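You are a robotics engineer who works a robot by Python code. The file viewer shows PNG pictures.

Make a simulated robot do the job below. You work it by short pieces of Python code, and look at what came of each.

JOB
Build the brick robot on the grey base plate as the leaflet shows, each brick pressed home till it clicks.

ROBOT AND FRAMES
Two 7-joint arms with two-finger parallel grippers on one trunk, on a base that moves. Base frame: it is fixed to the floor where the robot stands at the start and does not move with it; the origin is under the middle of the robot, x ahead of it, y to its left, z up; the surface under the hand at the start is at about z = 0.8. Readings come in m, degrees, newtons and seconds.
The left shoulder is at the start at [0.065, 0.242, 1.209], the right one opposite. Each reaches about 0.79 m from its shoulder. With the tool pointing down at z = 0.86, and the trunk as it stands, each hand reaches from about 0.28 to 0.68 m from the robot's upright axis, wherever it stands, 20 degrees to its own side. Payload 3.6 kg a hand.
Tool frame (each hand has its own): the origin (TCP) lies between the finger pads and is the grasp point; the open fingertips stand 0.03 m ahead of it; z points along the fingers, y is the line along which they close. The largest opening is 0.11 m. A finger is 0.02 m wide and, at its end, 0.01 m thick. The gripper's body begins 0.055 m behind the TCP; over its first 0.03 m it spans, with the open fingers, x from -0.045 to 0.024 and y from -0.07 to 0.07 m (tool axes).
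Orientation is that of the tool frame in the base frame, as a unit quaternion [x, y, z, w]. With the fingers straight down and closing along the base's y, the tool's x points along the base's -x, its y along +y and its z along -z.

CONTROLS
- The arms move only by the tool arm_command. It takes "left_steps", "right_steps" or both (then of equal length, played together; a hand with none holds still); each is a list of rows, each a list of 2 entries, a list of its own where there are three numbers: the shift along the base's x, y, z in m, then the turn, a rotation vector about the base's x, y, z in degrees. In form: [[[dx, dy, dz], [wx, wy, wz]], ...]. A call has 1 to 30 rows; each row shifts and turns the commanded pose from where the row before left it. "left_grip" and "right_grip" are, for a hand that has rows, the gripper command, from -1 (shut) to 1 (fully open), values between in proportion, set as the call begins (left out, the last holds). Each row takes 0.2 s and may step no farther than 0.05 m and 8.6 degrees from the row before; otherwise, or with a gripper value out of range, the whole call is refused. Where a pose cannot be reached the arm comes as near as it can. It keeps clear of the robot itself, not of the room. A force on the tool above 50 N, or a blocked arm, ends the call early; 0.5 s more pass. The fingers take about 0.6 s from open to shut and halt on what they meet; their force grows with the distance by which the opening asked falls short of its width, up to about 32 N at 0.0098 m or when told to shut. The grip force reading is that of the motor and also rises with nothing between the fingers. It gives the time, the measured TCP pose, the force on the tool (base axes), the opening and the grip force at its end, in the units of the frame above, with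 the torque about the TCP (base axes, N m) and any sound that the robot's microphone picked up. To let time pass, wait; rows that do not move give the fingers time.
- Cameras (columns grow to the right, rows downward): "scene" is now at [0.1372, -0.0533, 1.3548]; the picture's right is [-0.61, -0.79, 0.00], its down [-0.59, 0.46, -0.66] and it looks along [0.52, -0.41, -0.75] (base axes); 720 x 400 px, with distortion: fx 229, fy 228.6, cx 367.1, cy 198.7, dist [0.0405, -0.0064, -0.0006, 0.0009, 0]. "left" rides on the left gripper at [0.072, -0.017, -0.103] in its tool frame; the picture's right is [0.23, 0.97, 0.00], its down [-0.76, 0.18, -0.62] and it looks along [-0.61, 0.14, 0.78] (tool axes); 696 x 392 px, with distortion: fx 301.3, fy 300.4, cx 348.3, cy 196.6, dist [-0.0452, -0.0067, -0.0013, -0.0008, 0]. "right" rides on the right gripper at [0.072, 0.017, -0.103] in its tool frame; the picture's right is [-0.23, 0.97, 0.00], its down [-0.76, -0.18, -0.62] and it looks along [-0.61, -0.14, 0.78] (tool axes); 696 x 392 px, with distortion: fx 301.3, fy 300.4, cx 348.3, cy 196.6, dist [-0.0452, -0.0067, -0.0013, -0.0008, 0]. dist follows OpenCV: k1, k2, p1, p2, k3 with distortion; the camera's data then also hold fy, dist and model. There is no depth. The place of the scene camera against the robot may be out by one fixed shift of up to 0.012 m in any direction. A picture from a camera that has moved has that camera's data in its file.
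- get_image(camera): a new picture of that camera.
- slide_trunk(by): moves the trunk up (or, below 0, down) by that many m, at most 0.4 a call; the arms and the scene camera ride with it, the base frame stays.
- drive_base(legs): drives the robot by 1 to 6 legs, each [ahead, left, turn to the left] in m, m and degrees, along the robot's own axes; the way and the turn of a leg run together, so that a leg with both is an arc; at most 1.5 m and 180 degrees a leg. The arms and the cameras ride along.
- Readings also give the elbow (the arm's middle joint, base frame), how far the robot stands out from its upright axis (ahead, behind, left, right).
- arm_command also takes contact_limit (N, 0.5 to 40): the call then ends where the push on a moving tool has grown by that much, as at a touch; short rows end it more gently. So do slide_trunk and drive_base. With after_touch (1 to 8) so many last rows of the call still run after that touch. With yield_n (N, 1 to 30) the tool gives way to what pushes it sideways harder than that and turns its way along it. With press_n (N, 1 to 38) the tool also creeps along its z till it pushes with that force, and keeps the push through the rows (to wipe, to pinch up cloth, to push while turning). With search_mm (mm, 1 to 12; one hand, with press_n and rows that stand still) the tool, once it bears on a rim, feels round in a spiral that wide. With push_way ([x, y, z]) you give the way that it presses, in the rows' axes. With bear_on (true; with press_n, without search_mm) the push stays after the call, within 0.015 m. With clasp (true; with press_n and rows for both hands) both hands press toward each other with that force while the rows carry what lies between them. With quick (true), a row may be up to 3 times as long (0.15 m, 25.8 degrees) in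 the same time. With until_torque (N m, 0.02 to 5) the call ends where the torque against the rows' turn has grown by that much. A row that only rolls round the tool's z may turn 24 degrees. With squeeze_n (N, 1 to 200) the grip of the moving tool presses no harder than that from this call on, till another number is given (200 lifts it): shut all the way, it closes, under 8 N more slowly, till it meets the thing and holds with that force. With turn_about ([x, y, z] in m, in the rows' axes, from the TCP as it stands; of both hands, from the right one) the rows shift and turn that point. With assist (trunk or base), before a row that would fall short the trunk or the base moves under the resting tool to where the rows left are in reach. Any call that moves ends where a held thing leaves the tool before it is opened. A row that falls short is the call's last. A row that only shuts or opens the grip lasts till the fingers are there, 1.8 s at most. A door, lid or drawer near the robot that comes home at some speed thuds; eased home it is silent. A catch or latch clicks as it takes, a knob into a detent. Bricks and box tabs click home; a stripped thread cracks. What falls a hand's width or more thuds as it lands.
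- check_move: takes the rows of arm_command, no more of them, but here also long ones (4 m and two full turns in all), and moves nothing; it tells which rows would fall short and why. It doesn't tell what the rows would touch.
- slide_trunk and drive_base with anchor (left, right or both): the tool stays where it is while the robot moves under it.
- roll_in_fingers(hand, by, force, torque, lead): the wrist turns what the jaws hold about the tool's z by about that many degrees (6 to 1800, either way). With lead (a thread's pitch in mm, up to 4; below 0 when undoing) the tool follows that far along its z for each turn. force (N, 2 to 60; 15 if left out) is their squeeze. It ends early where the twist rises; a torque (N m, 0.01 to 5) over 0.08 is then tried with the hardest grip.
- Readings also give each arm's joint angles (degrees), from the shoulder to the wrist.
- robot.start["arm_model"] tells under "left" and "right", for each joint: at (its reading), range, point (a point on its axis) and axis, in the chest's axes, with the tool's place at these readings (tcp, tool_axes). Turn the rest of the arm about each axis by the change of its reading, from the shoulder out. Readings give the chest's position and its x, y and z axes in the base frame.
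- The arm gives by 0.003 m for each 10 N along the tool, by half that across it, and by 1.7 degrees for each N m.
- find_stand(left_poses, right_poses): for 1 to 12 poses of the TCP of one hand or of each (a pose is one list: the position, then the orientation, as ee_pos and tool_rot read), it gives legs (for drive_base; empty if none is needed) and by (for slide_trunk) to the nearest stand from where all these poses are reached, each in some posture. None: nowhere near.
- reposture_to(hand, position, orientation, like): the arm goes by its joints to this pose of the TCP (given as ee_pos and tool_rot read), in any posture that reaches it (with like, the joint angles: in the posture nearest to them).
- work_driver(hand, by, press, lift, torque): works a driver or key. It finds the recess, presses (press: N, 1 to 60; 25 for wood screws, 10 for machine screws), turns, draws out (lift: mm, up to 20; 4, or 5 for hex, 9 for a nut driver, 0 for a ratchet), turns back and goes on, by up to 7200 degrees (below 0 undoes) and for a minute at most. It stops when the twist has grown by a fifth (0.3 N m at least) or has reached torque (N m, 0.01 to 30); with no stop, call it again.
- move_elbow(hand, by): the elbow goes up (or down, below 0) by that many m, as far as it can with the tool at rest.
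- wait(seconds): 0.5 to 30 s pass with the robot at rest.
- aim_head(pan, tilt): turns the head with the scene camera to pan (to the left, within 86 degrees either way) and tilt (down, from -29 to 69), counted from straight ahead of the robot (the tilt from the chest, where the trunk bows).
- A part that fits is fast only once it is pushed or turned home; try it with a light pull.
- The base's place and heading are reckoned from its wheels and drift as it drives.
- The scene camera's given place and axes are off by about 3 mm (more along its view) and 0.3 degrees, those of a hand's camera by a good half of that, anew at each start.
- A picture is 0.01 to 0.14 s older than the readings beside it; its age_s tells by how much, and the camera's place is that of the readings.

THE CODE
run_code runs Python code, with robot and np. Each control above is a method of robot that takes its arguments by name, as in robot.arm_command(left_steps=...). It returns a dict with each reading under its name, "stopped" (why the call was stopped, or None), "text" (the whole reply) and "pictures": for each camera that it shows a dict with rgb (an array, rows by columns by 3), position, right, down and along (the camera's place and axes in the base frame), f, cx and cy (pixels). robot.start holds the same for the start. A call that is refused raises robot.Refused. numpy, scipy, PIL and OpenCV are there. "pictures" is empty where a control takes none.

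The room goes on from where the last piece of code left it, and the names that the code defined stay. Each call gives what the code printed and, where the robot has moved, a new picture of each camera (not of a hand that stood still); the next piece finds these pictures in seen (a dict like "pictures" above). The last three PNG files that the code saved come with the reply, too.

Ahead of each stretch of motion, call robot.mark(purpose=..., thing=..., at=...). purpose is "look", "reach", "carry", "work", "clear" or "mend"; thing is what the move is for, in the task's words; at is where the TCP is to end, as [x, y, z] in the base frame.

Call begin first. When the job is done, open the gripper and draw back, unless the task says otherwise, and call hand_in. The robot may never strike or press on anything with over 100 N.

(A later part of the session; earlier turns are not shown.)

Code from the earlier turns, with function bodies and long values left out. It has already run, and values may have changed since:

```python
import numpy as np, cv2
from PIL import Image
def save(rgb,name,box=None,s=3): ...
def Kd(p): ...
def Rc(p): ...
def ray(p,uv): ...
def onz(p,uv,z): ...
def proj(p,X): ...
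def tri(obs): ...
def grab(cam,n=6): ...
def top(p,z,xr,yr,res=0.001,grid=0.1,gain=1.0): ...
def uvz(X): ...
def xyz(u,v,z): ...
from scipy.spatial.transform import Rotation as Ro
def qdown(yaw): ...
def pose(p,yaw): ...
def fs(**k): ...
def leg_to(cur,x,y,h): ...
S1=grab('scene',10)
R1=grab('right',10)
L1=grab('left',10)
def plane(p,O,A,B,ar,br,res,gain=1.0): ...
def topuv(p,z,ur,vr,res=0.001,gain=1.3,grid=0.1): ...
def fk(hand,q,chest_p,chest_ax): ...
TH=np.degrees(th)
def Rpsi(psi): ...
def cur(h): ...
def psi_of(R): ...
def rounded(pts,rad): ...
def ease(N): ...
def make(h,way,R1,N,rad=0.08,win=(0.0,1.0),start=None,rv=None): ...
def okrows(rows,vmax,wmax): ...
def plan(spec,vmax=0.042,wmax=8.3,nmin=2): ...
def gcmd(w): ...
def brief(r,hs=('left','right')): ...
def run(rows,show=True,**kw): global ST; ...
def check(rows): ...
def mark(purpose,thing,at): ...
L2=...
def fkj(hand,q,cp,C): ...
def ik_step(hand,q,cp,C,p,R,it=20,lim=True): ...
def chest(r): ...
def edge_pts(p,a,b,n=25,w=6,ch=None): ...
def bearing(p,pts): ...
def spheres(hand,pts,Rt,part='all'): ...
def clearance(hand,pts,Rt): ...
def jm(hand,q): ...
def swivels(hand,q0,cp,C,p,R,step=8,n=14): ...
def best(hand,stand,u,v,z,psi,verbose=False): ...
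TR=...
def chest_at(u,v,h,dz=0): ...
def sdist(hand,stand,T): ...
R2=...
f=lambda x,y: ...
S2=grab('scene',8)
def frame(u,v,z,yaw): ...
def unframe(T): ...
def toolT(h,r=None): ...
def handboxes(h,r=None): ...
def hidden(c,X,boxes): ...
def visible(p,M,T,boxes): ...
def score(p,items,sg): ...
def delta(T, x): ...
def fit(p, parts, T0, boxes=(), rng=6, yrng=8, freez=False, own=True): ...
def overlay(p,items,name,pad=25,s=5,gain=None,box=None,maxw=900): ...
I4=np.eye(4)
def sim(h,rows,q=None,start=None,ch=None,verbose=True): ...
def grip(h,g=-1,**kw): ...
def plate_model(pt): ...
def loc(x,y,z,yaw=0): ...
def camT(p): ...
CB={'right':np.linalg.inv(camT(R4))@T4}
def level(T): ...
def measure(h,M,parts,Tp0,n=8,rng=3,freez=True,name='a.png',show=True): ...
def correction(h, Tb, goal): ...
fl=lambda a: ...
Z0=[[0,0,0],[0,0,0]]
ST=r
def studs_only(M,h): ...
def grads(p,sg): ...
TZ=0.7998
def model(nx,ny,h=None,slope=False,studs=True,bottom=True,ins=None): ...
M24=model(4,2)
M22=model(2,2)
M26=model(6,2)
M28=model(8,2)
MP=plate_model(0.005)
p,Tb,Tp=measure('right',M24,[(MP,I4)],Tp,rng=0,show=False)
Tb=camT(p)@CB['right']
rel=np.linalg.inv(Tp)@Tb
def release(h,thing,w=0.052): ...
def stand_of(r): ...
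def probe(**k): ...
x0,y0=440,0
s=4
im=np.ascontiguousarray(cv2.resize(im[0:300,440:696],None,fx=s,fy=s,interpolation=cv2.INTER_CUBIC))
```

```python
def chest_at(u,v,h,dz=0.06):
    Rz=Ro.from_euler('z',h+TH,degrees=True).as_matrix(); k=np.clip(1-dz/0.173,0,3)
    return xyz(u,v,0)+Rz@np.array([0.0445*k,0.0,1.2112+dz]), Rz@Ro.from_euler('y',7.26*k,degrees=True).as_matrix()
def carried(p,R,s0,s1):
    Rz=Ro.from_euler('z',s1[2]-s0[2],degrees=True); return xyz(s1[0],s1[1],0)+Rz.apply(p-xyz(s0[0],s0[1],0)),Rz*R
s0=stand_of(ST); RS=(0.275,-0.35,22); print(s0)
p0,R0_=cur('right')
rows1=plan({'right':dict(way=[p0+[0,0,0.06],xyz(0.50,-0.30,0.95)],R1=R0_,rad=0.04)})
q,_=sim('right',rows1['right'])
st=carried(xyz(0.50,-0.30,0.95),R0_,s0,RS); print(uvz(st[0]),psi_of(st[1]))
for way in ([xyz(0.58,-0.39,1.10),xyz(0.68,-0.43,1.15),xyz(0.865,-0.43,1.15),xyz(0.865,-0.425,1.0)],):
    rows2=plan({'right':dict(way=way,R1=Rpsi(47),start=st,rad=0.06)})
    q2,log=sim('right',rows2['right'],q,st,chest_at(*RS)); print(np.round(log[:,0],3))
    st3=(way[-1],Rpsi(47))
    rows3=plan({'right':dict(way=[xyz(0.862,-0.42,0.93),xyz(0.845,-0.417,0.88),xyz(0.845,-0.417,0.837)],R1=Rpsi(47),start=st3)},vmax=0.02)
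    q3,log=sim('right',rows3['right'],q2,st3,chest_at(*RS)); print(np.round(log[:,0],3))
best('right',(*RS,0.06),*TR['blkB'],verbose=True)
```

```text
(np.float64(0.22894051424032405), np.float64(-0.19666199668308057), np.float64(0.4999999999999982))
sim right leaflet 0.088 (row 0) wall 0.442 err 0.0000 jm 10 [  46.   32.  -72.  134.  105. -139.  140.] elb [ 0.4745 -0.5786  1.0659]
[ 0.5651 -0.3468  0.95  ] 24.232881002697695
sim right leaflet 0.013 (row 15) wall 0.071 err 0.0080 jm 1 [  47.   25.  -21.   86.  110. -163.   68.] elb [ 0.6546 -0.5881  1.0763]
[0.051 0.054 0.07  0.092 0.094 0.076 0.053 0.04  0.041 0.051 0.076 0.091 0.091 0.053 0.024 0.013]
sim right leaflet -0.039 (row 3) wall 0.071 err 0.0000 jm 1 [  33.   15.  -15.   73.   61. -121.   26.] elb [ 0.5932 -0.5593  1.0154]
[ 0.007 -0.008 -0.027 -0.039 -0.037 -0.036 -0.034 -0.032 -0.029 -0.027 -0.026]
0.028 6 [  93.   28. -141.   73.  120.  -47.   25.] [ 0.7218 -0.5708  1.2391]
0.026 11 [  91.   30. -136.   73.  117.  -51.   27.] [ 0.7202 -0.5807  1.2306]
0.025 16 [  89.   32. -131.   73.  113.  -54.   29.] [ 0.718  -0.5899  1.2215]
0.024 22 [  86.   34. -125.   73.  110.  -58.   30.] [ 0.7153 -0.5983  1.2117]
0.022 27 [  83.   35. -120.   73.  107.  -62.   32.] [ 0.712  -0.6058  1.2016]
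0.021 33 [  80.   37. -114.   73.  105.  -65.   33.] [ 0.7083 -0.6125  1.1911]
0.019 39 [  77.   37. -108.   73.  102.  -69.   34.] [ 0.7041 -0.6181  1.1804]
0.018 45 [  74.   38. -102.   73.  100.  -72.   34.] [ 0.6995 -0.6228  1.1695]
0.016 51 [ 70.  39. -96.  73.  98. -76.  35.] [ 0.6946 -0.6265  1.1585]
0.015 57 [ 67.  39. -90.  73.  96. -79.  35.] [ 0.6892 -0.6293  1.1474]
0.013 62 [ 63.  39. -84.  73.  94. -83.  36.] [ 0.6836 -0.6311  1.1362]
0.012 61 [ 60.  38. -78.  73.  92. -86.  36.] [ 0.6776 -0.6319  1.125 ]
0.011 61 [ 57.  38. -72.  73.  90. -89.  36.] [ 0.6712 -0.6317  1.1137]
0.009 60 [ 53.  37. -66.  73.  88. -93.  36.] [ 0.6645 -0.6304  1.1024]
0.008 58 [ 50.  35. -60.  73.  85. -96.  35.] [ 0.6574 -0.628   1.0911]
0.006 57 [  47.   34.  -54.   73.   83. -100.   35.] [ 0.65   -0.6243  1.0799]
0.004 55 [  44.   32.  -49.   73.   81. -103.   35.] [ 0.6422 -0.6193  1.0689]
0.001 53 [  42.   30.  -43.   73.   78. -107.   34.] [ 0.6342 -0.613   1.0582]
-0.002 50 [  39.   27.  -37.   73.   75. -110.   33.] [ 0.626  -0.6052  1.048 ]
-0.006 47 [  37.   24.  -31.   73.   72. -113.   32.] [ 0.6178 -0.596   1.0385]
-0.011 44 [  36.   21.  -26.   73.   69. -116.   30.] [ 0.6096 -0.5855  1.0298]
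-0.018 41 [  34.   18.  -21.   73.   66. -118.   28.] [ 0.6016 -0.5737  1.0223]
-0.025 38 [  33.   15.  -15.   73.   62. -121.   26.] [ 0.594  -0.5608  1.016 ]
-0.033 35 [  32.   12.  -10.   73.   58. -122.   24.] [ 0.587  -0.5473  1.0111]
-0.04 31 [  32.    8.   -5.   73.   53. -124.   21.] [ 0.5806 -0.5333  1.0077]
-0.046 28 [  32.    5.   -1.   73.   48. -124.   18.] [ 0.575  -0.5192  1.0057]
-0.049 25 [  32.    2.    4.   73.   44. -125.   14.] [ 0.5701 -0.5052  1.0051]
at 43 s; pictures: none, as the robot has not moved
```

```python
def line_uz(p,pts):
    r_=uvz(ray(p,pts)); c=uvz(p['position']); a=np.arctan2(r_[:,2],r_[:,0]); return c[[0,2]],np.mean(a),np.degrees(a.std())
Ls=[line_uz(L2,[(320,23),(440,56),(560,88)]),line_uz(L1,edge_pts(L1,(200,207),(440,246),8,3)),line_uz(S1,edge_pts(S1,(330,124),(385,121),6,2))]
e=edge_pts(L2,(300,19),(555,87),10,4); Ls[0]=line_uz(L2,e); print(Ls)
A_=np.array([[-np.sin(a),np.cos(a)] for c,a,s in Ls]); b_=np.array([A_[i]@Ls[i][0] for i in range(3)])
print(np.linalg.lstsq(A_,b_,rcond=None)[0],np.linalg.solve(A_[:2],b_[:2]))
X=np.linalg.solve(A_[:2],b_[:2]); r_=uvz(ray(L2,[(578,93)]))[0]; c=uvz(L2['position']); print('left top corner',c+r_*(X[1]-c[2])/r_[2])
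r_=uvz(ray(L1,[(2,163)]))[0]; c=uvz(L1['position']); print('right top corner',c+r_*(X[1]-c[2])/r_[2])
S3=grab('scene',4)
def spheres(hand,pts,Rt,part='all'):
    c=[];r=[]
    def seg(a,b,ra,rb,n):
        for t in np.linspace(0,1,n): c.append(a+(b-a)*t); r.append(ra+(rb-ra)*t)
    seg(pts[2],pts[3],0.055,0.055,5); seg(pts[3],pts[4],0.055,0.046,4); seg(pts[4],pts[5],0.044,0.036,9); c.append(pts[5]); r.append(0.047)
    T=pts[-1]; sg=-1 if hand=='left' else 1
    loc=[((0,0,-0.16),0.042),((0,0,-0.135),0.04),((0,0,-0.11),0.036),((0.08,0.02*sg,-0.112),0.03),((0.06,0.015*sg,-0.15),0.018),((-0.028,0.012,-0.088),0.024),((-0.028,-0.012,-0.088),0.024)]
    for y in (-0.04,-0.02,0,0.02,0.04):
        for z in (-0.072,-0.09): loc.append(((0,y,z),0.03))
    for y in (-0.03,0.03):
        for z in (-0.03,0,0.02): loc.append(((0,y,z),0.013))
    for l,rr in loc: c.append(T+Rt@np.array(l)); r.append(rr)
    return uvz(np.array(c)),np.array(r)
pts,Rt,_=fkj('right',ST['right_joint angles'],*chest(ST)); c,r_=spheres('right',pts,Rt)
s=4; im=np.ascontiguousarray(cv2.resize(S3['rgb'][190:390,340:720],None,fx=s,fy=s,interpolation=cv2.INTER_CUBIC))
for ci,ri in zip(c,r_):
    X_=xyz(*ci); w=X_-S3['position']; w/=np.linalg.norm(w); a=np.cross(w,[1,0,0]); a/=np.linalg.norm(a); b=np.cross(w,a); t=np.linspace(0,2*np.pi,30)
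    uv=proj(S3,X_+ri*(np.outer(np.cos(t),a)+np.outer(np.sin(t),b))); cv2.polylines(im,[((uv-[340,190]+.5)*s).astype(np.int32)],True,(255,0,255),1)
Image.fromarray(im).save('a.png')
```

```text
[(array([0.7091, 1.2635]), np.float64(-1.41554686653905), np.float64(0.04591595671705312)), (array([0.5668, 1.2471]), np.float64(-0.7980430645657998), np.float64(0.24617151206112492)), (array([0.3745, 1.3439]), np.float64(-0.6595428303950487), np.float64(0.1004148957232308))]
[0.7411 1.0633] [0.7394 1.0702]
left top corner [ 0.7388 -0.0427  1.0702]
right top corner [ 0.7332 -0.4508  1.0702]
at 43 s; pictures: a.png
```

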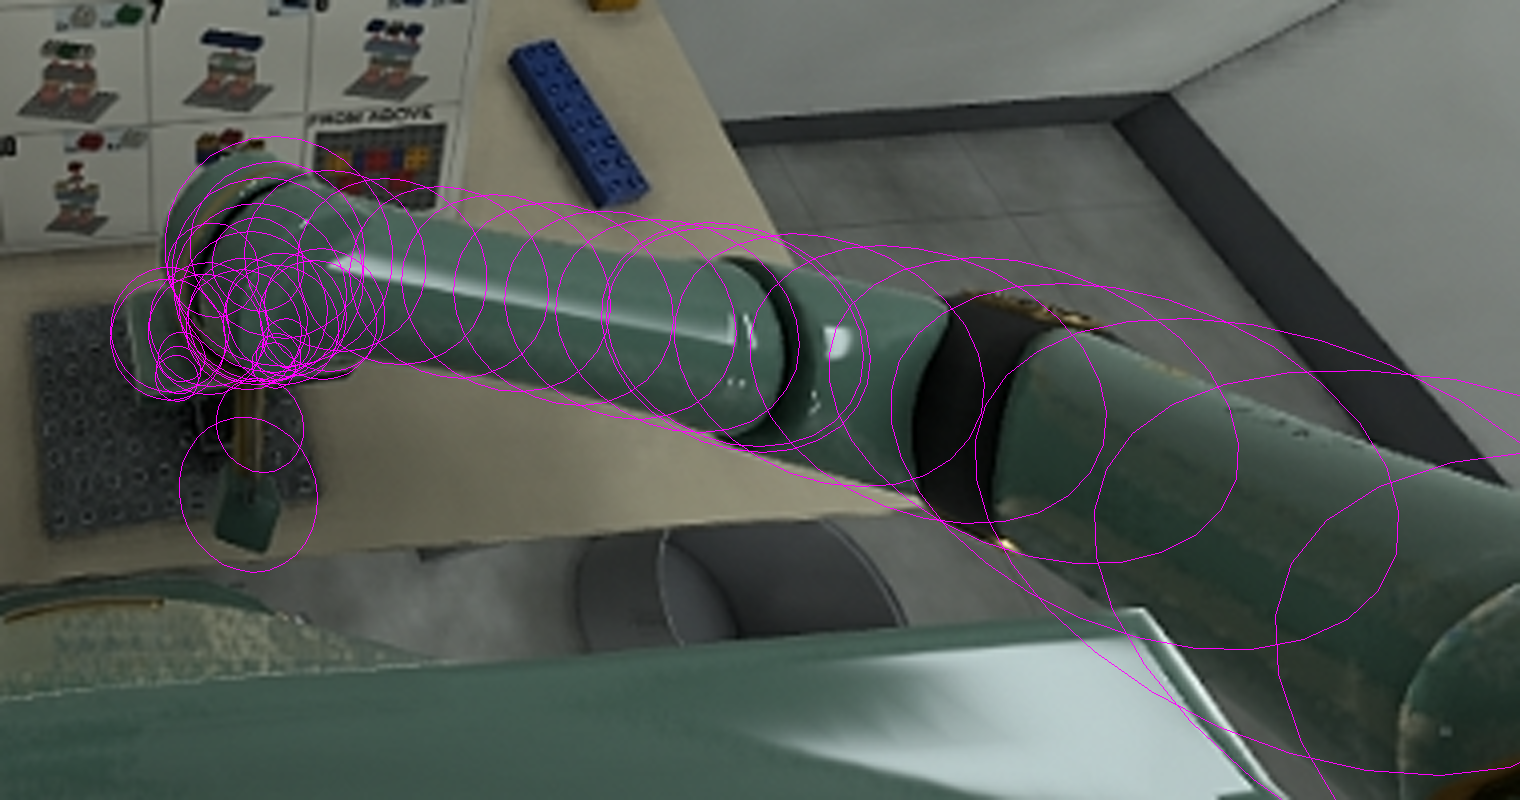

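```python
LB=np.array([0.593,0.80]); LT=np.array([0.739,1.070]); LV=(-0.466,-0.038)
def raise_elbow(h,q,ch,p,R,by):
    cp,C=ch; q=np.array(q,float); pts,_,J=fkj(h,q,cp,C); z0=pts[3][2]
    for _ in range(80):
        pts,_,J=fkj(h,q,cp,C); nv=np.linalg.svd(J)[2][-1]
        dz=fkj(h,q+nv,cp,C)[0][3][2]-pts[3][2]; nv=nv*np.sign(dz*by)
        if abs(pts[3][2]-z0)>=abs(by) or abs(dz)<5e-5: break
        qn,e,_=ik_step(h,q+2.5*nv,cp,C,p,R.as_matrix(),it=4,lim=False)
        if jm(h,qn)<2: break
        q=qn
    return q,pts[3][2]-z0
def chain(h,q,ch,start,legs,verbose=True):
    for way,psi in legs:
        R1=Rpsi(psi) if np.isscalar(psi) else psi
        rows=plan({h:dict(way=[xyz(*w) for w in way],R1=R1,start=start,rad=0.06)},vmax=0.035)[h]
        q,log=sim(h,rows,q,start,ch,verbose); start=(xyz(*way[-1]),R1)
    return q,start
q1,_=sim('right',rows1['right'],verbose=False)
for RS in ((0.275,-0.35,22),(0.275,-0.35,27)):
  for by in (0.15,0.22):
    ch=chest_at(*RS); st=carried(xyz(0.50,-0.30,0.95),R0_,s0,RS)
    q,dz=raise_elbow('right',q1,ch,*st,by); print(RS,by,round(dz,3),np.round(q))
    chain('right',q,ch,st,[([(0.58,-0.39,1.10),(0.68,-0.43,1.15),(0.865,-0.43,1.15),(0.865,-0.425,1.0)],47),([(0.862,-0.42,0.93),(0.845,-0.417,0.88),(0.845,-0.417,0.837)],47),
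       ([(0.845,-0.417,0.88),(0.865,-0.43,0.95),(0.865,-0.43,1.16),(0.66,-0.36,1.16),(0.49,-0.22,0.95),(0.49,-0.22,0.845)],3)])
```

```text
(0.275, -0.35, 22) 0.15 0.155 [  87.   31. -113.  134.   93.  -91.  132.]
sim right leaflet 0.037 (row 18) wall 0.071 err 0.0130 jm 2 [  78.   46.  -78.   86.  112. -107.   47.] elb [ 0.6984 -0.6612  1.2057]
sim right leaflet 0.021 (row 5) wall 0.071 err 0.0000 jm 53 [ 61.  38. -79.  73.  92. -85.  36.] elb [ 0.6787 -0.6318  1.127 ]
sim right leaflet 0.019 (row 3) wall 0.074 err 0.0000 jm 11 [  69.    2. -113.  104.   85.  -90.  157.] elb [ 0.6605 -0.4366  1.1235]
(0.275, -0.35, 22) 0.22 0.224 [ 102.   23. -128.  134.   89.  -71.  132.]
sim right leaflet 0.037 (row 18) wall 0.071 err 0.0130 jm 2 [  93.   46. -102.   86.  117.  -91.   42.] elb [ 0.7063 -0.6578  1.2566]
sim right leaflet 0.021 (row 1) wall 0.071 err 0.0000 jm 44 [  74.   38. -103.   73.  101.  -71.   34.] elb [ 0.7005 -0.6219  1.1718]
sim right leaflet 0.019 (row 3) wall 0.074 err 0.0000 jm 13 [  83.   -6. -127.  104.   87.  -70.  158.] elb [ 0.6646 -0.3905  1.1909]
(0.275, -0.35, 27) 0.15 0.155 [  87.   31. -113.  134.   93.  -91.  132.]
sim right leaflet 0.037 (row 18) wall 0.071 err 0.0226 jm 1 [  58.   50.  -51.   92.  110. -123.   55.] elb [ 0.6959 -0.6573  1.1547]
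sim right leaflet 0.018 (row 4) wall 0.071 err 0.0000 jm 42 [  42.   41.  -50.   79.   84. -100.   38.] elb [ 0.6601 -0.6334  1.0799]
sim right leaflet 0.014 (row 25) wall 0.074 err 0.0000 jm 4 [  54.   10.  -99.  107.   81. -107.  159.] elb [ 0.6487 -0.4605  1.0636]
(0.275, -0.35, 27) 0.22 0.224 [ 102.   23. -128.  134.   89.  -71.  132.]
sim right leaflet 0.037 (row 18) wall 0.071 err 0.0227 jm 1 [  78.   55.  -80.   92.  113. -104.   49.] elb [ 0.7098 -0.6681  1.215 ]
sim right leaflet 0.021 (row 1) wall 0.071 err 0.0000 jm 53 [ 60.  47. -82.  79.  93. -82.  38.] elb [ 0.6964 -0.6385  1.1397]
sim right leaflet 0.019 (row 3) wall 0.074 err 0.0000 jm 7 [  68.    6. -113.  107.   83.  -91.  161.] elb [ 0.6764 -0.4243  1.1208]
at 43 s; pictures: none, as the robot has not moved
```

```python
RS=(0.275,-0.35,22); ch=chest_at(*RS)
lift=xyz(0.50,-0.283,0.93)
rows1=plan({'right':dict(way=[p0+[0,0,0.05],lift],R1=R0_,rad=0.04)}); q1,_=sim('right',rows1['right'])
st=carried(lift,R0_,s0,RS); print(uvz(st[0]))
q,dz=raise_elbow('right',q1,ch,*st,0.24); print(round(dz,3),np.round(q))
print('over'); chain('right',q,ch,st,[([(0.60,-0.34,1.08),(0.70,-0.39,1.15),(0.885,-0.44,1.15),(0.885,-0.435,0.95),(0.845,-0.417,0.885)],47),([(0.845,-0.417,0.837)],47),
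       ([(0.845,-0.417,0.88),(0.885,-0.435,0.95),(0.885,-0.44,1.16),(0.66,-0.33,1.16),(0.49,-0.22,0.95),(0.49,-0.22,0.845)],3)])
print('round'); chain('right',q,ch,st,[([(0.62,-0.45,0.98),(0.68,-0.575,0.97),(0.86,-0.575,0.94),(0.86,-0.44,0.91),(0.845,-0.417,0.885)],47),([(0.845,-0.417,0.837)],47),
       ([(0.845,-0.417,0.89),(0.86,-0.58,0.91),(0.66,-0.58,0.93),(0.56,-0.40,0.92),(0.49,-0.22,0.91),(0.49,-0.22,0.845)],3)])
```

```text
sim right leaflet 0.089 (row 0) wall 0.443 err 0.0000 jm 14 [  43.   28.  -73.  130.  100. -138.  138.] elb [ 0.4678 -0.5619  1.0496]
[ 0.5588 -0.331   0.93  ]
0.243 [ 103.   15. -132.  130.   86.  -65.  134.]
over
sim right leaflet 0.033 (row 22) wall 0.052 err 0.0000 jm 9 [  91.   38. -123.   80.  111.  -65.   35.] elb [ 0.7158 -0.6182  1.2382]
sim right leaflet 0.031 (row 1) wall 0.091 err 0.0000 jm 24 [  84.   35. -122.   73.  109.  -60.   31.] elb [ 0.7136 -0.6024  1.2064]
sim right leaflet 0.033 (row 3) wall 0.054 err 0.0000 jm 2 [  99.  -21. -142.  104.   90.  -44.  159.] elb [ 0.626  -0.3285  1.2664]
round
sim right leaflet 0.022 (row 4) wall 0.077 err 0.0000 jm 2 [  97.   35. -133.   80.  116.  -58.   32.] elb [ 0.72   -0.6025  1.2588]
sim right leaflet 0.033 (row 1) wall 0.091 err 0.0000 jm 15 [  89.   32. -132.   73.  114.  -53.   28.] elb [ 0.7187 -0.5875  1.224 ]
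sim right leaflet 0.023 (row 13) wall 0.084 err 0.0000 jm 1 [  79.   -4. -123.  104.   86.  -76.  158.] elb [ 0.6665 -0.4048  1.1711]
at 43 s; pictures: none, as the robot has not moved
```

```python
mark('clear','black 2x4 brick',lift)
if check(rows1):
    r=run(rows1)
    pc=grab('right',6)
    Tp,s,it=fit(pc,[(MP,I4),(M24,loc(0,-0.032,0))],Tp,handboxes('right'),rng=3,yrng=0,freez=True); print('plate',unframe(Tp),s)
    overlay(pc,it,'a.png',s=4,maxw=800)
    RS=(0.276,-0.357,23)
    tg=xyz(RS[0],RS[1],0); leg=leg_to(ST['robot x, y, heading'],tg[0],tg[1],RS[2]+TH); print(leg)
    mark('reach','second black 2x4 brick',xyz(0.845,-0.417,0.837))
    r=robot.drive_base(legs=[leg]); ST=r; brief(r); print(stand_of(r))
    if not r['stopped']:
        r=robot.move_elbow(hand='right',by=0.21); ST=r; brief(r,['right'])
```

```text
4 rows: every row is in reach
t 43.8 stopped None chest [ 0.2587 -0.1994  1.2705] trunk [-0.384, 0.379]
  right [ 0.502  -0.2843  0.9305] psi 2.73 lean [ 0.36 -0.06] gap 0.0524 gf 0.0 F [-0.6  0.1 -0.3] T [-0.01 -0.    0.  ] 
    q [44.9, 29.1, -74.2, 130.0, 99.7, -136.2, 137.2] elb [ 0.4683 -0.5629  1.0541]
  * right joints allow a turn about the tool's z of : [30.0, -320.0]
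plate [ 0.4879 -0.2522  0.8052  2.5345] 0.5808345942436255
[0.013508496700846986, -0.16763655045423972, 22.5]
t 45.5 stopped None chest [ 0.3028 -0.346   1.2711] trunk [-0.384, 0.379]
  left [ 0.7828 -0.1413  1.1603] psi 22.47 lean [0. 0.] gap 0.1097 gf 0.1 F [1.  0.1 0.4] T [-0.02 -0.01  0.  ] 
    q [104.0, 0.5, -90.2, 53.4, 137.0, -117.4, 92.3] elb [ 0.5206 -0.0223  1.3192]
  right [ 0.5595 -0.3341  0.9307] psi 25.12 lean [0.36 0.01] gap 0.0524 gf 0.0 F [-0.4  0.4 -0.1] T [ 0.   -0.01  0.02] 
    q [44.9, 29.0, -74.3, 130.0, 99.8, -136.2, 137.3] elb [ 0.6414 -0.6032  1.058 ]
(np.float64(0.27631708720919584), np.float64(-0.35586287712576264), np.float64(22.9))
t 47.1 stopped None chest [ 0.3014 -0.3475  1.2722] trunk [-0.384, 0.379]
  right [ 0.5604 -0.3341  0.93  ] psi 25.01 lean [ 0.62 -0.01] gap 0.0524 gf 0.1 F [-0.1 -0.1 -0.4] T [-0.01 -0.02 -0.02] 
    q [96.1, 20.4, -125.3, 129.8, 87.4, -74.7, 133.6] elb [ 0.7251 -0.5262  1.2623]
at 47 s; pictures: scene, right, left, a.png
```

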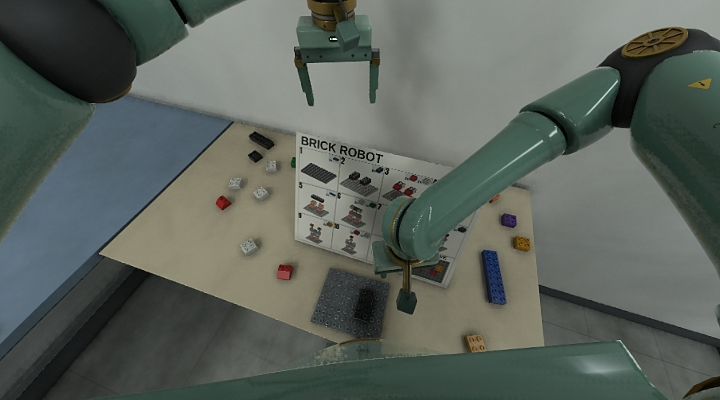

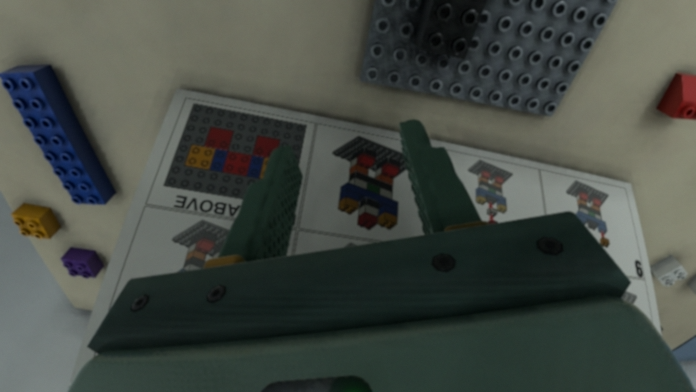

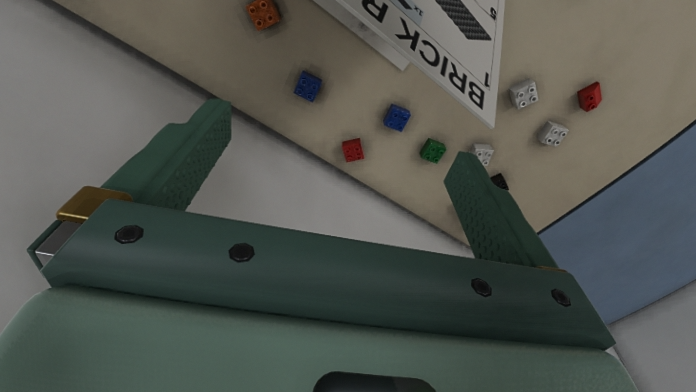

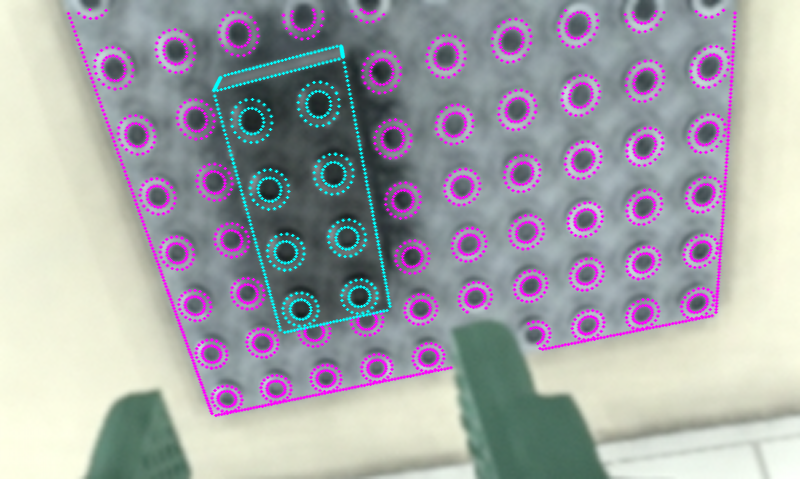

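```python
pr=grab('right',6); plf=grab('left',6); S4=grab('scene',6)
PARTS=[(MP,I4),(M24,loc(0,-0.032,0))]
Tn,s,it=fit(pr,PARTS,Tp,handboxes('right'),rng=7.5,yrng=0,freez=True); print('plate',unframe(Tp),'->',unframe(Tn),s)
overlay(pr,it,'a.png',s=4,maxw=700)
G={'or1':(0.828,-0.242,55),'blue2':(0.88,-0.145,5),'blue1':(0.838,-0.004,15),'red':(0.927,-0.025,50),'green':(0.848,0.086,18),'wh2':(0.69,0.124,68),'wh3':(0.70,0.225,25),'wh4':(0.803,0.16,28),'blk22':(0.828,0.238,72),'or2':(0.91,-0.558,60),'wh5':(0.926,-0.48,73),'blkB':(0.845,-0.417,47),'blk26':(0.908,0.262,73),'purple':(0.835,-0.61,3)}
MOD={k:M22 for k in G}; MOD['blkB']=M24; MOD['blk26']=M26
MAP={}; its=[]
for k,g in G.items():
    T_,s,it=fit(L2,[(MOD[k],I4)],frame(g[0],g[1],TZ,g[2]),rng=6,yrng=8); MAP[k]=unframe(T_); its+=it
    o=''
    if k in('or1','blue2','blue1','red','green','wh2','wh3'):
        T2,s2,_=fit(plf,[(MOD[k],I4)],T_,rng=12,yrng=0); o=(unframe(T2)-MAP[k],round(s2,2))
    print(k,MAP[k],round(s,2),o)
overlay(L2,its,'b.png',s=2.4,maxw=1700)
```

```text
plate [ 0.4879 -0.2522  0.8052  2.5345] -> [ 0.4891 -0.2511  0.8041  2.2229] 0.7399988549907836
or1 [ 0.8294 -0.2429  0.7998 57.2105] 0.69 (array([-0.0007, -0.0028,  0.    , -0.1644]), np.float64(0.67))
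blue2 [ 0.8796 -0.1449  0.7998  8.3022] 0.73 (array([-0.0004, -0.0029,  0.    , -0.3258]), np.float64(0.62))
blue1 [ 0.84   -0.0034  0.7998 12.8819] 0.79 (array([ 0.0001, -0.0027,  0.    , -0.1698]), np.float64(0.77))
red [ 0.9283 -0.0252  0.7998 49.5313] 0.88 (array([-0.    , -0.003 ,  0.    , -2.0583]), np.float64(0.89))
green [ 0.8494  0.0873  0.7998 13.6531] 0.86 (array([ 0.0002, -0.0026,  0.    , -0.1467]), np.float64(0.85))
wh2 [ 0.6937  0.1287  0.7998 67.4011] 0.99 (array([ 0.    , -0.0015,  0.    ,  0.2788]), np.float64(0.94))
wh3 [ 0.705   0.2283  0.7998 22.4332] 0.94 (array([ 0.0007, -0.0016,  0.    , -0.6914]), np.float64(0.88))
wh4 [ 0.8052  0.1602  0.7998 32.0606] 0.81 
blk22 [ 0.8298  0.2397  0.7998 70.2434] 1.16 
or2 [ 0.9102 -0.5588  0.7998 52.297 ] 0.98 
wh5 [ 0.9263 -0.4803  0.7998 69.3294] 0.91 
blkB [ 0.8464 -0.4178  0.7998 48.6471] 0.87 
blk26 [ 0.909   0.2643  0.7998 73.6574] 0.86 
purple [ 0.8349 -0.6084  0.7998  2.1623] 1.12
at 47 s; pictures: a.png, b.png
```

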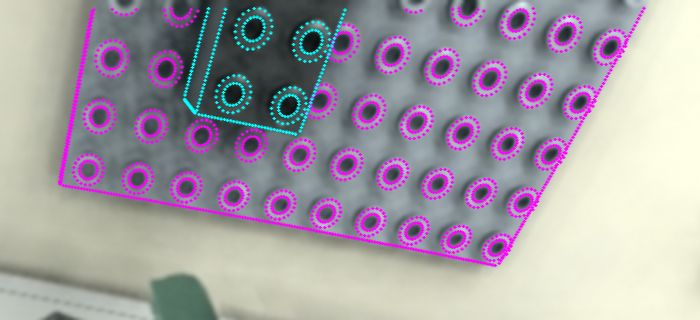

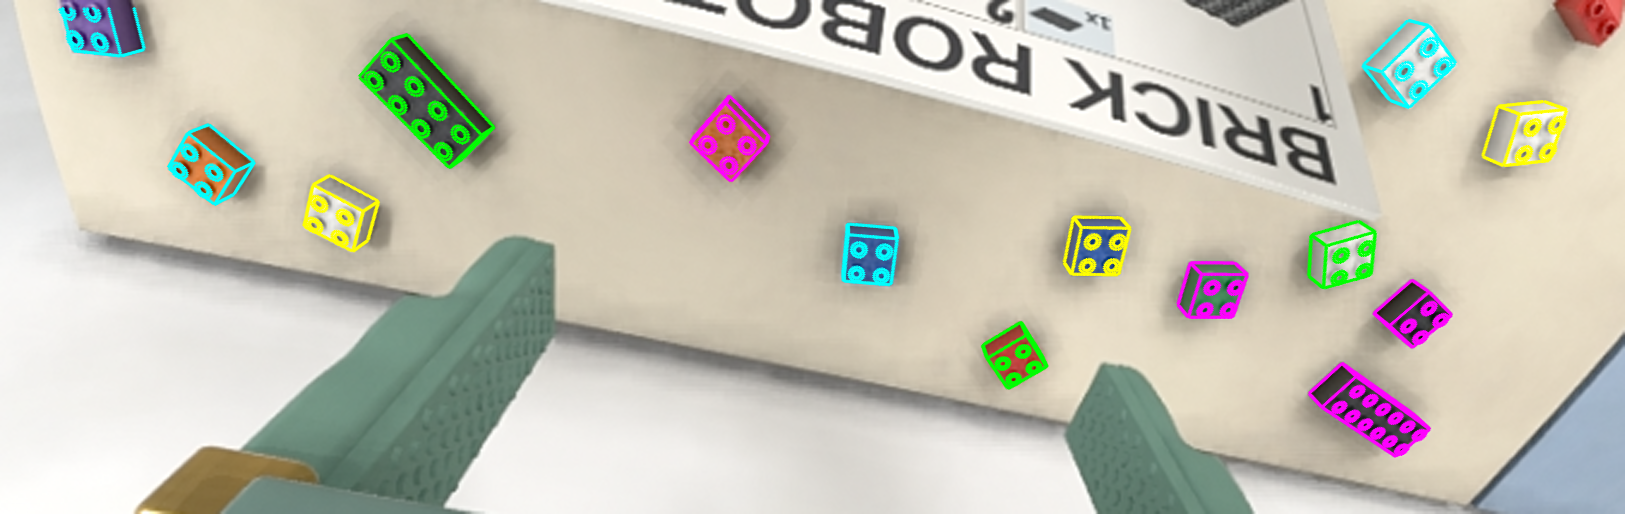

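```python
Tp=Tn
save(np.clip(R1['f32']*1.6,0,255).astype(np.uint8),'a.png',(460,0,640,230),4)
print(uvz(onz(R1,[(556,143),(520,146),(495,3)],0.805)))
print(uvz(onz(plf,[(404,70),(411,62)],0.805)))
save(np.clip(plf['f32']*1.6,0,255).astype(np.uint8),'b.png',(280,0,520,140),4)
```

```text
[[ 0.7864 -0.3695  0.805 ]
 [ 0.7806 -0.4196  0.805 ]
 [ 0.5966 -0.465   0.805 ]]
[[ 0.7778 -0.044   0.805 ]
 [ 0.7633 -0.0433  0.805 ]]
at 47 s; pictures: a.png, b.png
```

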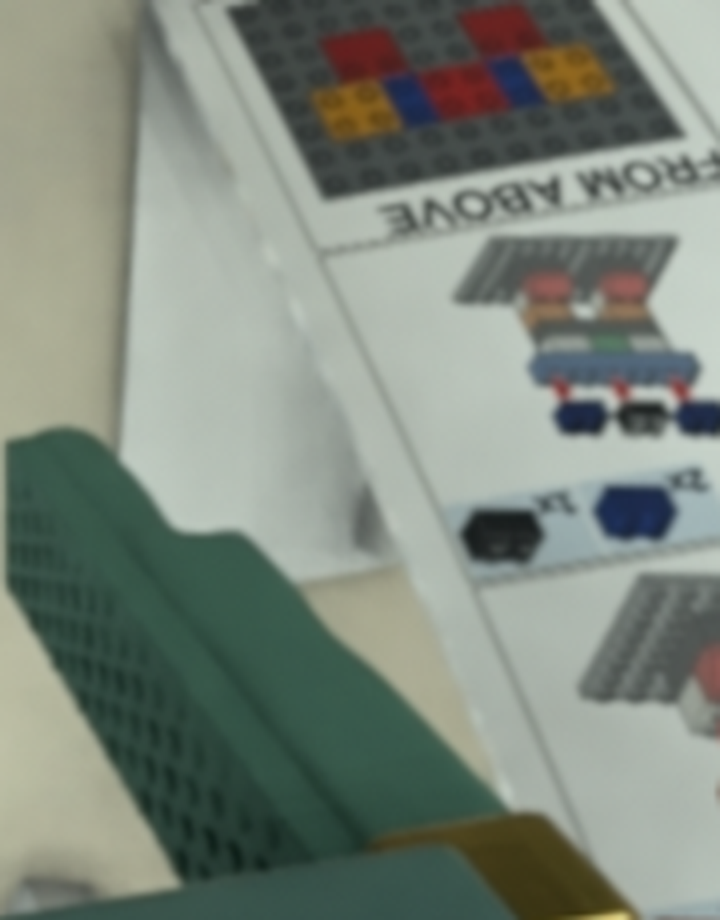

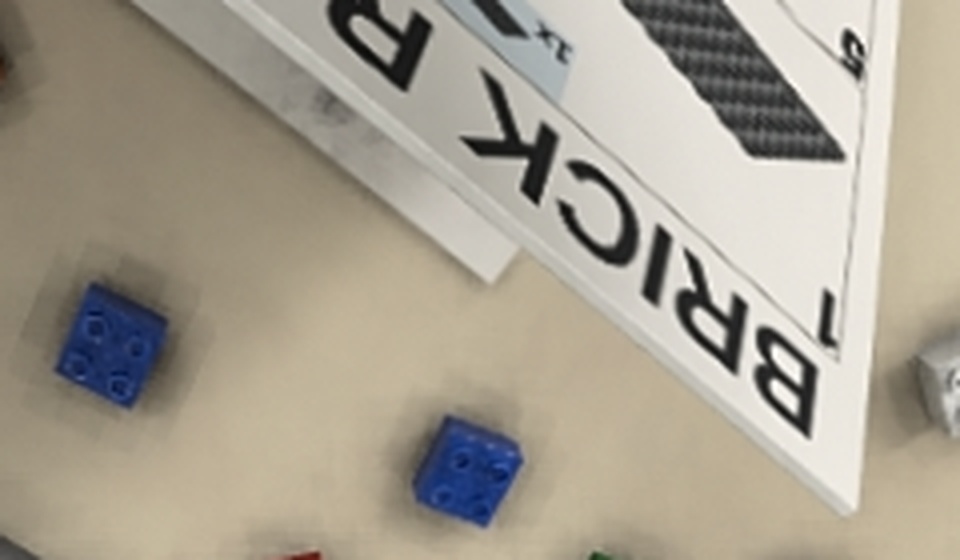

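```python
SLH=0.008; MS=model(2,2,slope=True)
for k,g,M in (('wh1',(0.523,0.06,60),M22),('sl1',(0.495,-0.066,10),MS),('sl2',(0.62,0.218,-20),MS),('yelN',(0.485,-0.53,20),M22)):
    T_,s,it=fit(S1,[(M,I4)],frame(g[0],g[1],TZ,g[2]),rng=7.5,yrng=8); MAP[k]=unframe(T_)+[0.006,-0.003,0,0]; MOD[k]=M; print(k,MAP[k],s)
for k,g,M in (('b8',(0.657,-0.57,9),M28),('yelF',(0.772,-0.64,2),M22)):
    T_,s,it=fit(R1,[(M,I4)],frame(g[0],g[1],TZ,g[2]),rng=6,yrng=4); MAP[k]=unframe(T_); MOD[k]=M; print(k,MAP[k],s)
T_,s,it=fit(plf,[(MS,I4)],frame(*MAP['sl2']),rng=7.5,yrng=8); print(unframe(T_),s)
w=MAP['wh1']; psiL=w[3]-90
spec={'right':dict(way=[xyz(0.60,-0.34,1.08),xyz(0.70,-0.39,1.15),xyz(0.87,-0.44,1.15),xyz(0.887,-0.44,1.10)],R1=Rpsi(48.5),rad=0.06),
      'left':dict(way=[xyz(0.60,0.03,1.14),xyz(w[0],w[1],0.98),xyz(w[0],w[1],0.882)],R1=Rpsi(psiL),rad=0.1)}
rows=plan(spec)
q,_=sim('right',rows['right']); sim('left',rows['left'])
if check(rows):
    mark('reach','second black 2x4 brick',xyz(0.846,-0.418,0.837))
    r=run(rows,left_grip=gcmd(0.052))
    rows=plan({'right':dict(way=[xyz(0.887,-0.435,0.95),xyz(0.846,-0.419,0.882)],R1=Rpsi(48.5),rad=0.06)},vmax=0.035)
    q,log=sim('right',rows['right']); print(log[:,0])
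```

```text
wh1 [ 0.5317  0.0603  0.7998 58.37  ] 0.8603999056417923
sl1 [ 0.5005 -0.0645  0.7998 13.7642] 1.0089931864944846
sl2 [  0.6303   0.221    0.7998 -19.6169] 1.2267410407087784
yelN [ 0.4931 -0.5342  0.7998 25.2168] 0.8358274713561811
b8 [ 0.6582 -0.5691  0.7998  9.9645] 0.5670136207733809
yelF [ 0.7722 -0.6406  0.7998 -1.2029] 0.6798223199739355
[  0.6293   0.2218   0.7998 -20.3121] 1.02649414995483
sim right leaflet 0.039 (row 7) wall 0.048 err 0.0000 jm 10 [ 109.   46. -110.   82.  132.  -99.   38.] elb [ 0.7052 -0.6631  1.3218]
sim left leaflet 0.047 (row 2) wall 0.165 err 0.0000 jm 26 [ 58.  57. -81. 107.  91. -90.  24.] elb [0.2783 0.1706 1.1578]
15 rows: every row is in reach
t 50.6 stopped None chest [ 0.3036 -0.3464  1.2689] trunk [-0.384, 0.379]
  right [ 0.8863 -0.4415  1.1011] psi 48.56 lean [-0.22  0.13] gap 0.0524 gf 0.1 F [ 0.  -0.1  0.2] T [0.03 0.02 0.  ] 
    q [110.0, 46.9, -109.0, 83.4, 132.6, -100.7, 39.5] elb [ 0.7062 -0.6653  1.3171]
  left [0.533  0.0596 0.8799] psi -31.65 lean [-0.02 -0.11] gap 0.0525 gf 0.1 F [-0.1 -0.3  0. ] T [-0.02  0.02 -0.03] 
    q [59.8, 57.2, -82.8, 107.5, 91.0, -88.7, 24.1] elb [0.2807 0.1746 1.1587]
  * left joints allow a turn about the tool's z of : [190.0, -140.0]
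  * right joints allow a turn about the tool's z of : [150.0, -250.0]
sim right leaflet 0.036 (row 8) wall 0.048 err 0.0000 jm 33 [  85.   41. -112.   81.  106.  -72.   37.] elb [ 0.7148 -0.635   1.2132]
[0.1078 0.1018 0.0776 0.0584 0.0445 0.0377 0.0379 0.0369 0.0365]
at 51 s; pictures: scene, right, left
```

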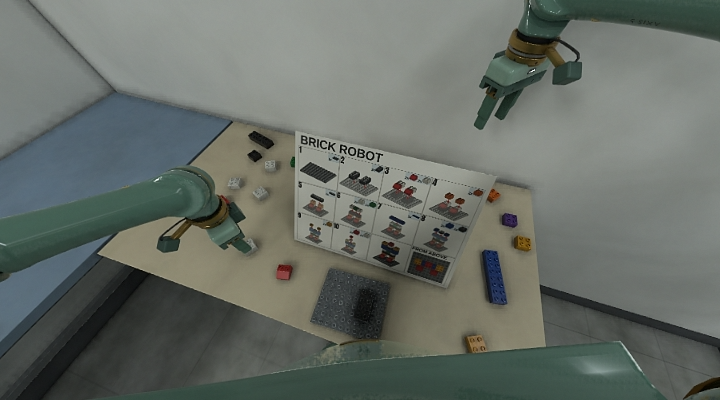

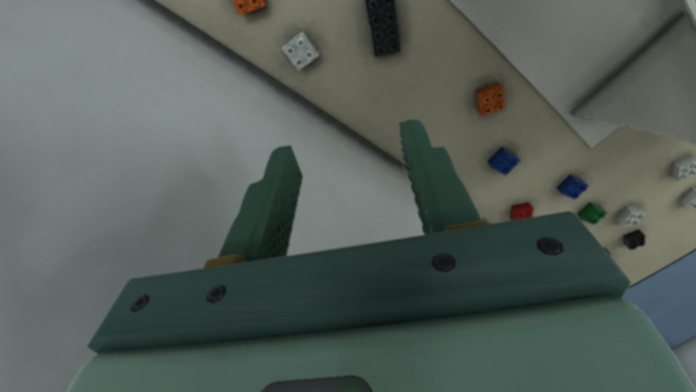

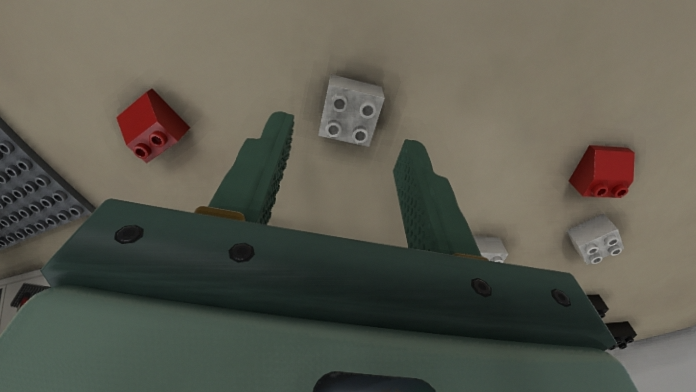

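```python
TCL={'left':[],'right':[]}
def logtc(r):
    for h in ('left','right'):
        if h in r['pictures']: TCL[h].append(np.linalg.inv(toolT(h,r))@camT(r['pictures'][h]))
logtc(robot.start); logtc(ST)
for h,pp,ee,qq in (('right',R2,[0.3546,-0.5383,0.8806],[-0.473,0.881,0.001,-0.001]),('right',R1,[0.4039,-0.7714,1.0663],[0.139,0.99,0.0,-0.001]),('left',L1,[0.5544,-0.3794,1.144],[0.14,0.99,0,0]),('left',L2,[0.6956,-0.4031,1.16],[0.142,0.99,0.002,-0.001])):
    TCL[h].append(np.linalg.inv(toolT(h,{h+'_ee_pos':ee,h+'_tool_rot':qq}))@camT(pp))
def TC(h):
    A=np.array(TCL[h]); T=np.eye(4); T[:3,:3]=Ro.from_matrix(A[:,:3,:3]).mean().as_matrix()
    nom=np.array([0.072,0.017 if h=='right' else -0.017,-0.103]); T[:3,3]=(A[:,:3,3].sum(0)+8*nom)/(len(A)+8); return T
for h in TCL: print(h,np.array(TCL[h])[:,:3,3].T)
def toolcam(h,p=None):
    p=p or robot.get_image(camera=h)['pictures'][h]; return camT(p)@np.linalg.inv(TC(h))
def cur(h):
    T=toolcam(h); return T[:3,3].copy(),Ro.from_matrix(T[:3,:3])
_run0=run
def run(rows,show=True,**kw):
    r=_run0(rows,show=False,**kw); logtc(r)
    if show:
        for h in rows:
            R=Ro.from_quat(r[h+'_tool_rot'])
            print('t',r['time_s'],h,uvz(r[h+'_ee_pos']),'psi %.1f'%psi_of(R),'gap',r[h+'_finger_gap'],'F',np.round(uvz(r[h+'_contact_force']),1),'q',[int(x) for x in r[h+'_joint angles']],'elb',np.round(uvz(r[h+'_elbow']),3))
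    if r['stopped'] or 'heard' in r: print('   STOPPED:',r['stopped'],'HEARD:',r.get('heard'))
    for k in r:
        if 'short' in k: print('   ',k,r[k])
    return r
YB={'right':-0.0015,'left':0.0}
def locate(h,key,rng=6,yrng=8,name='a.png',boxes=()):
    p=grab(h,6); T_,s,it=fit(p,[(MOD[key],I4)],frame(*MAP[key]),handboxes(h)+list(boxes),rng=rng,yrng=yrng)
    b=unframe(T_); print(key,b,'score %.2f'%s,'moved',np.round((b-MAP[key])*[1e3,1e3,1e3,1],1)); MAP[key]=b
    if name: overlay(p,it,name,s=5,pad=20,maxw=500)
    return T_,s
if check(rows):
    r=run(rows)
    locate('right','blkB')
    locate('left','wh1',name='b.png')
    pl_=grab('left',6)
    for SLH in (0.004,0.006,0.008,0.0096):
        T_,s,it=fit(pl_,[(model(2,2,slope=True),I4)],frame(*MAP['sl1']),handboxes('left'),rng=4,yrng=4); print(SLH,unframe(T_),s)
    SLH=0.008
    save(np.clip(pl_['f32']*2,0,255).astype(np.uint8),'c.png',(100,75,210,175),7)
```

```text
left [[ 0.0716  0.0722  0.0723]
 [-0.0167 -0.0167 -0.0159]
 [-0.1035 -0.1031 -0.1034]]
right [[ 0.0737  0.0724  0.0726]
 [ 0.0163  0.0163  0.0184]
 [-0.102  -0.1025 -0.1031]]
9 rows: every row is in reach
t 52.9 right [ 0.8471 -0.4191  0.8781] psi 48.6 gap 0.0524 F [ 0.1 -0.5  0.3] q [84, 40, -112, 80, 106, -70, 36] elb [ 0.717 -0.63   1.212]
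blkB [ 0.8477 -0.4179  0.7998 48.3502] score 0.60 moved [ 1.3 -0.2  0.  -0.3]
wh1 [ 0.5309  0.0616  0.7998 58.2393] score 1.07 moved [-0.8  1.3  0.  -0.1]
0.004 [ 0.4987 -0.0638  0.7998 11.9165] 1.0543695021044563
0.006 [ 0.4987 -0.0637  0.7998 11.8737] 1.1264167094544548
0.008 [ 0.4988 -0.0636  0.7998 11.4813] 1.1526380457981584
0.0096 [ 0.4988 -0.0635  0.7998 11.4886] 1.1146832559586668
at 53 s; pictures: scene, right, a.png, b.png, c.png
```

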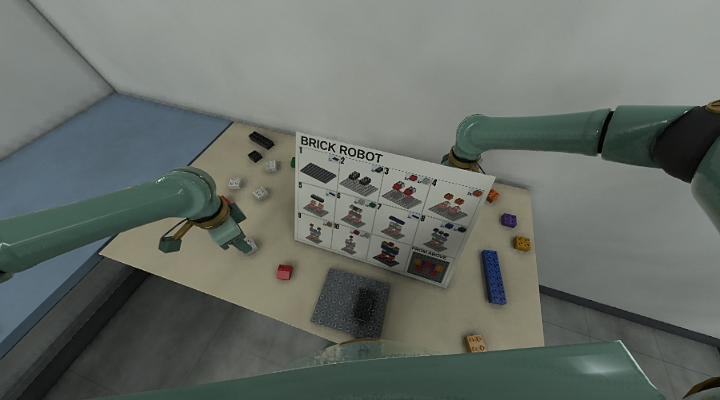

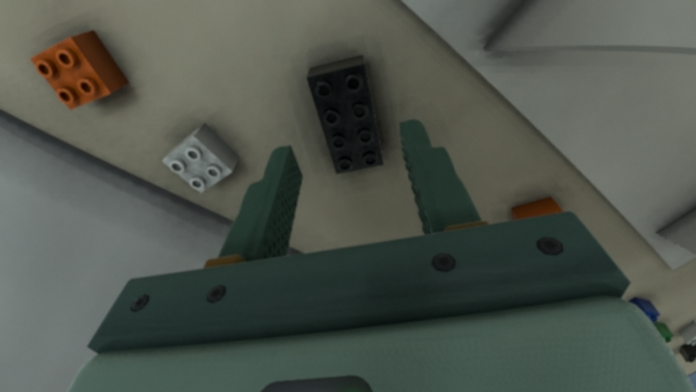

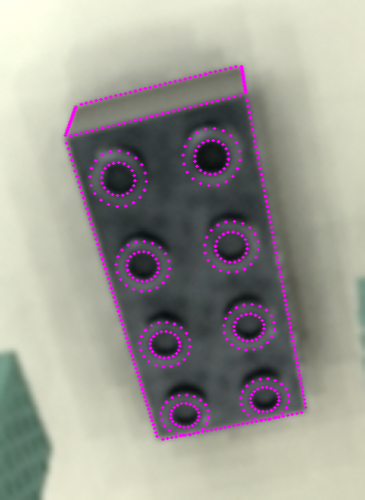

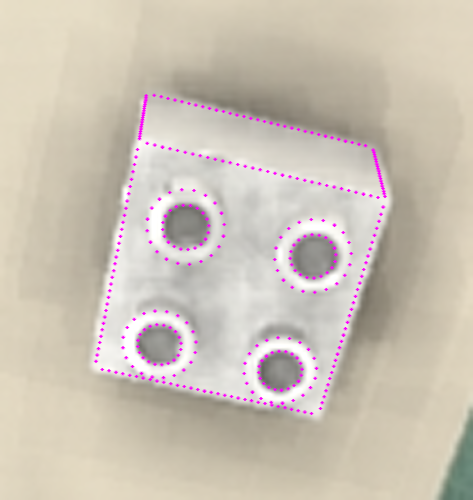

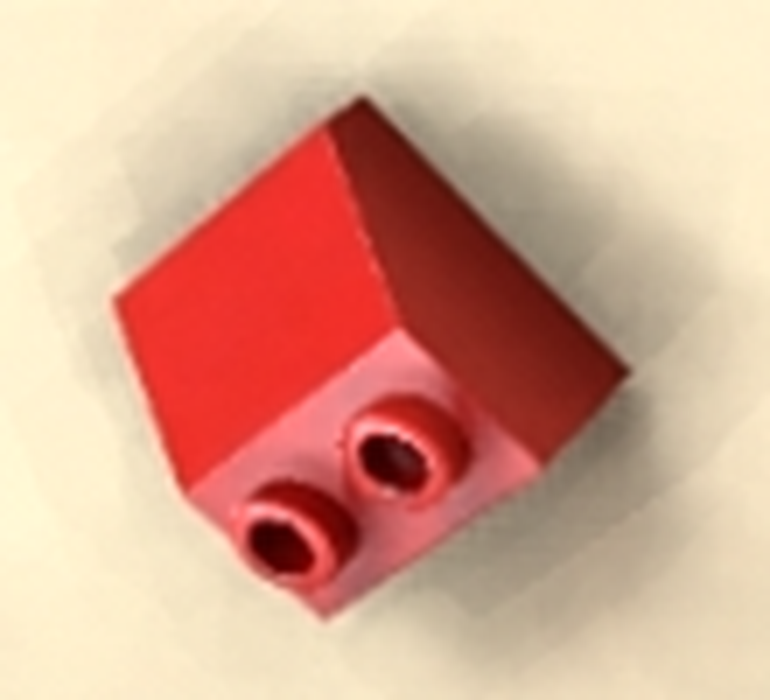

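```python
SLH=0.0073; MS=model(2,2,slope=True); MOD['sl1']=MS; MOD['sl2']=MS
TZH={'right':0.7998,'left':0.7998}; GZ=0.0372
def pick(h,key,thing,sym=90,xoff=0.0,tilt=0.0,gz=None,name='a.png',squeeze=None):
    p0,R0=cur(h); b=MAP[key]; ps=psi_of(R0); yaw=b[3]+np.round((ps-b[3])/sym)*sym
    R1=Rpsi(yaw)*Ro.from_euler('y',tilt,degrees=True); Rm=R1.as_matrix()
    tg=xyz(b[0],b[1],TZH[h]+0.030*0+(gz or GZ)-0.030)-Rm[:,2]*0.030-Rm[:,1]*YB[h]-Rpsi(yaw).as_matrix()[:,0]*xoff
    up=-Rm[:,2]*0+np.array([0,0,1.])
    way=[tg+up*min(0.028,max(0.02,p0[2]-tg[2]-0.012)),tg]
    rows=plan({h:dict(way=way,R1=R1,win=(0,0.55),rad=0.02,start=(p0,R0))},vmax=0.018)
    q,log=sim(h,rows[h],verbose=False)
    if log[:,:2].min()<0.008 or not check(rows): print('NOT RUN',log[:,:2].min(0)); return False
    mark('reach',thing,tg); r=run(rows)
    if r['stopped']: return False
    p=grab(h,3); T_,s,it=fit(p,[(MOD[key],I4)],frame(b[0],b[1],TZH[h],b[3]),handboxes(h),rng=3,yrng=0)
    rel=np.linalg.inv(toolcam(h,p))@T_; print('before grip, brick in tool mm',np.round(rel[:3,3]*1e3,1),'score %.2f'%s)
    if abs(rel[1,3])>0.006 or abs(rel[0,3]-xoff-(GZ-0.03)*np.sin(np.radians(tilt)))>0.005: overlay(p,it,name); print('NOT GRIPPED'); return False
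    r=run({h:[Z0]},show=False,**{h+'_grip':-1}); print('gap',r[h+'_finger_gap'],'force',r[h+'_finger_force'])
    p=grab(h,8); Tt=toolcam(h,p); u_=unframe(T_); yaw=psi_of(Ro.from_matrix(Tt[:3,:3]))
    T0=frame(u_[0],u_[1],TZH[h],yaw); T0[:3,3]+=Tt[:3,1]*(YB[h]-rel[1,3]); T0[2,3]=TZH[h]
    T_,s,it=fit(p,[(MOD[key],I4)],T0,handboxes(h),rng=2,yrng=0)
    Tf,sf,_=fit(p,[(MOD[key],I4)],T_,handboxes(h),rng=0,freez=True)
    rel=np.linalg.inv(Tt)@T_; print('held, brick in tool mm',np.round(rel[:3,3]*1e3,1),'yaw to tool %.2f'%(unframe(T_)[3]-yaw),'score %.2f'%s,'free z %.4f'%Tf[2,3])
    CB[h]=np.linalg.inv(camT(p))@T_; HELD[h]=key
    if name: overlay(p,it,name,s=5,pad=20,maxw=500)
    return True
HELD={}
pick('right','blkB','second black 2x4 brick',sym=180)
```

```text
4 rows: every row is in reach
t 54.0 right [ 0.8464 -0.4165  0.839 ] psi 48.4 gap 0.0524 F [-0.3 -0.5  0.3] q [79, 37, -112, 74, 103, -67, 33] elb [ 0.711 -0.619  1.186]
before grip, brick in tool mm [ 1.5 -1.4 38.5] score 0.55
gap 0.0303 force 31.8
held, brick in tool mm [ 0.9 -0.4 40.5] yaw to tool -0.04 score 0.58 free z 0.7992
at 55 s; pictures: scene, right, a.png
```

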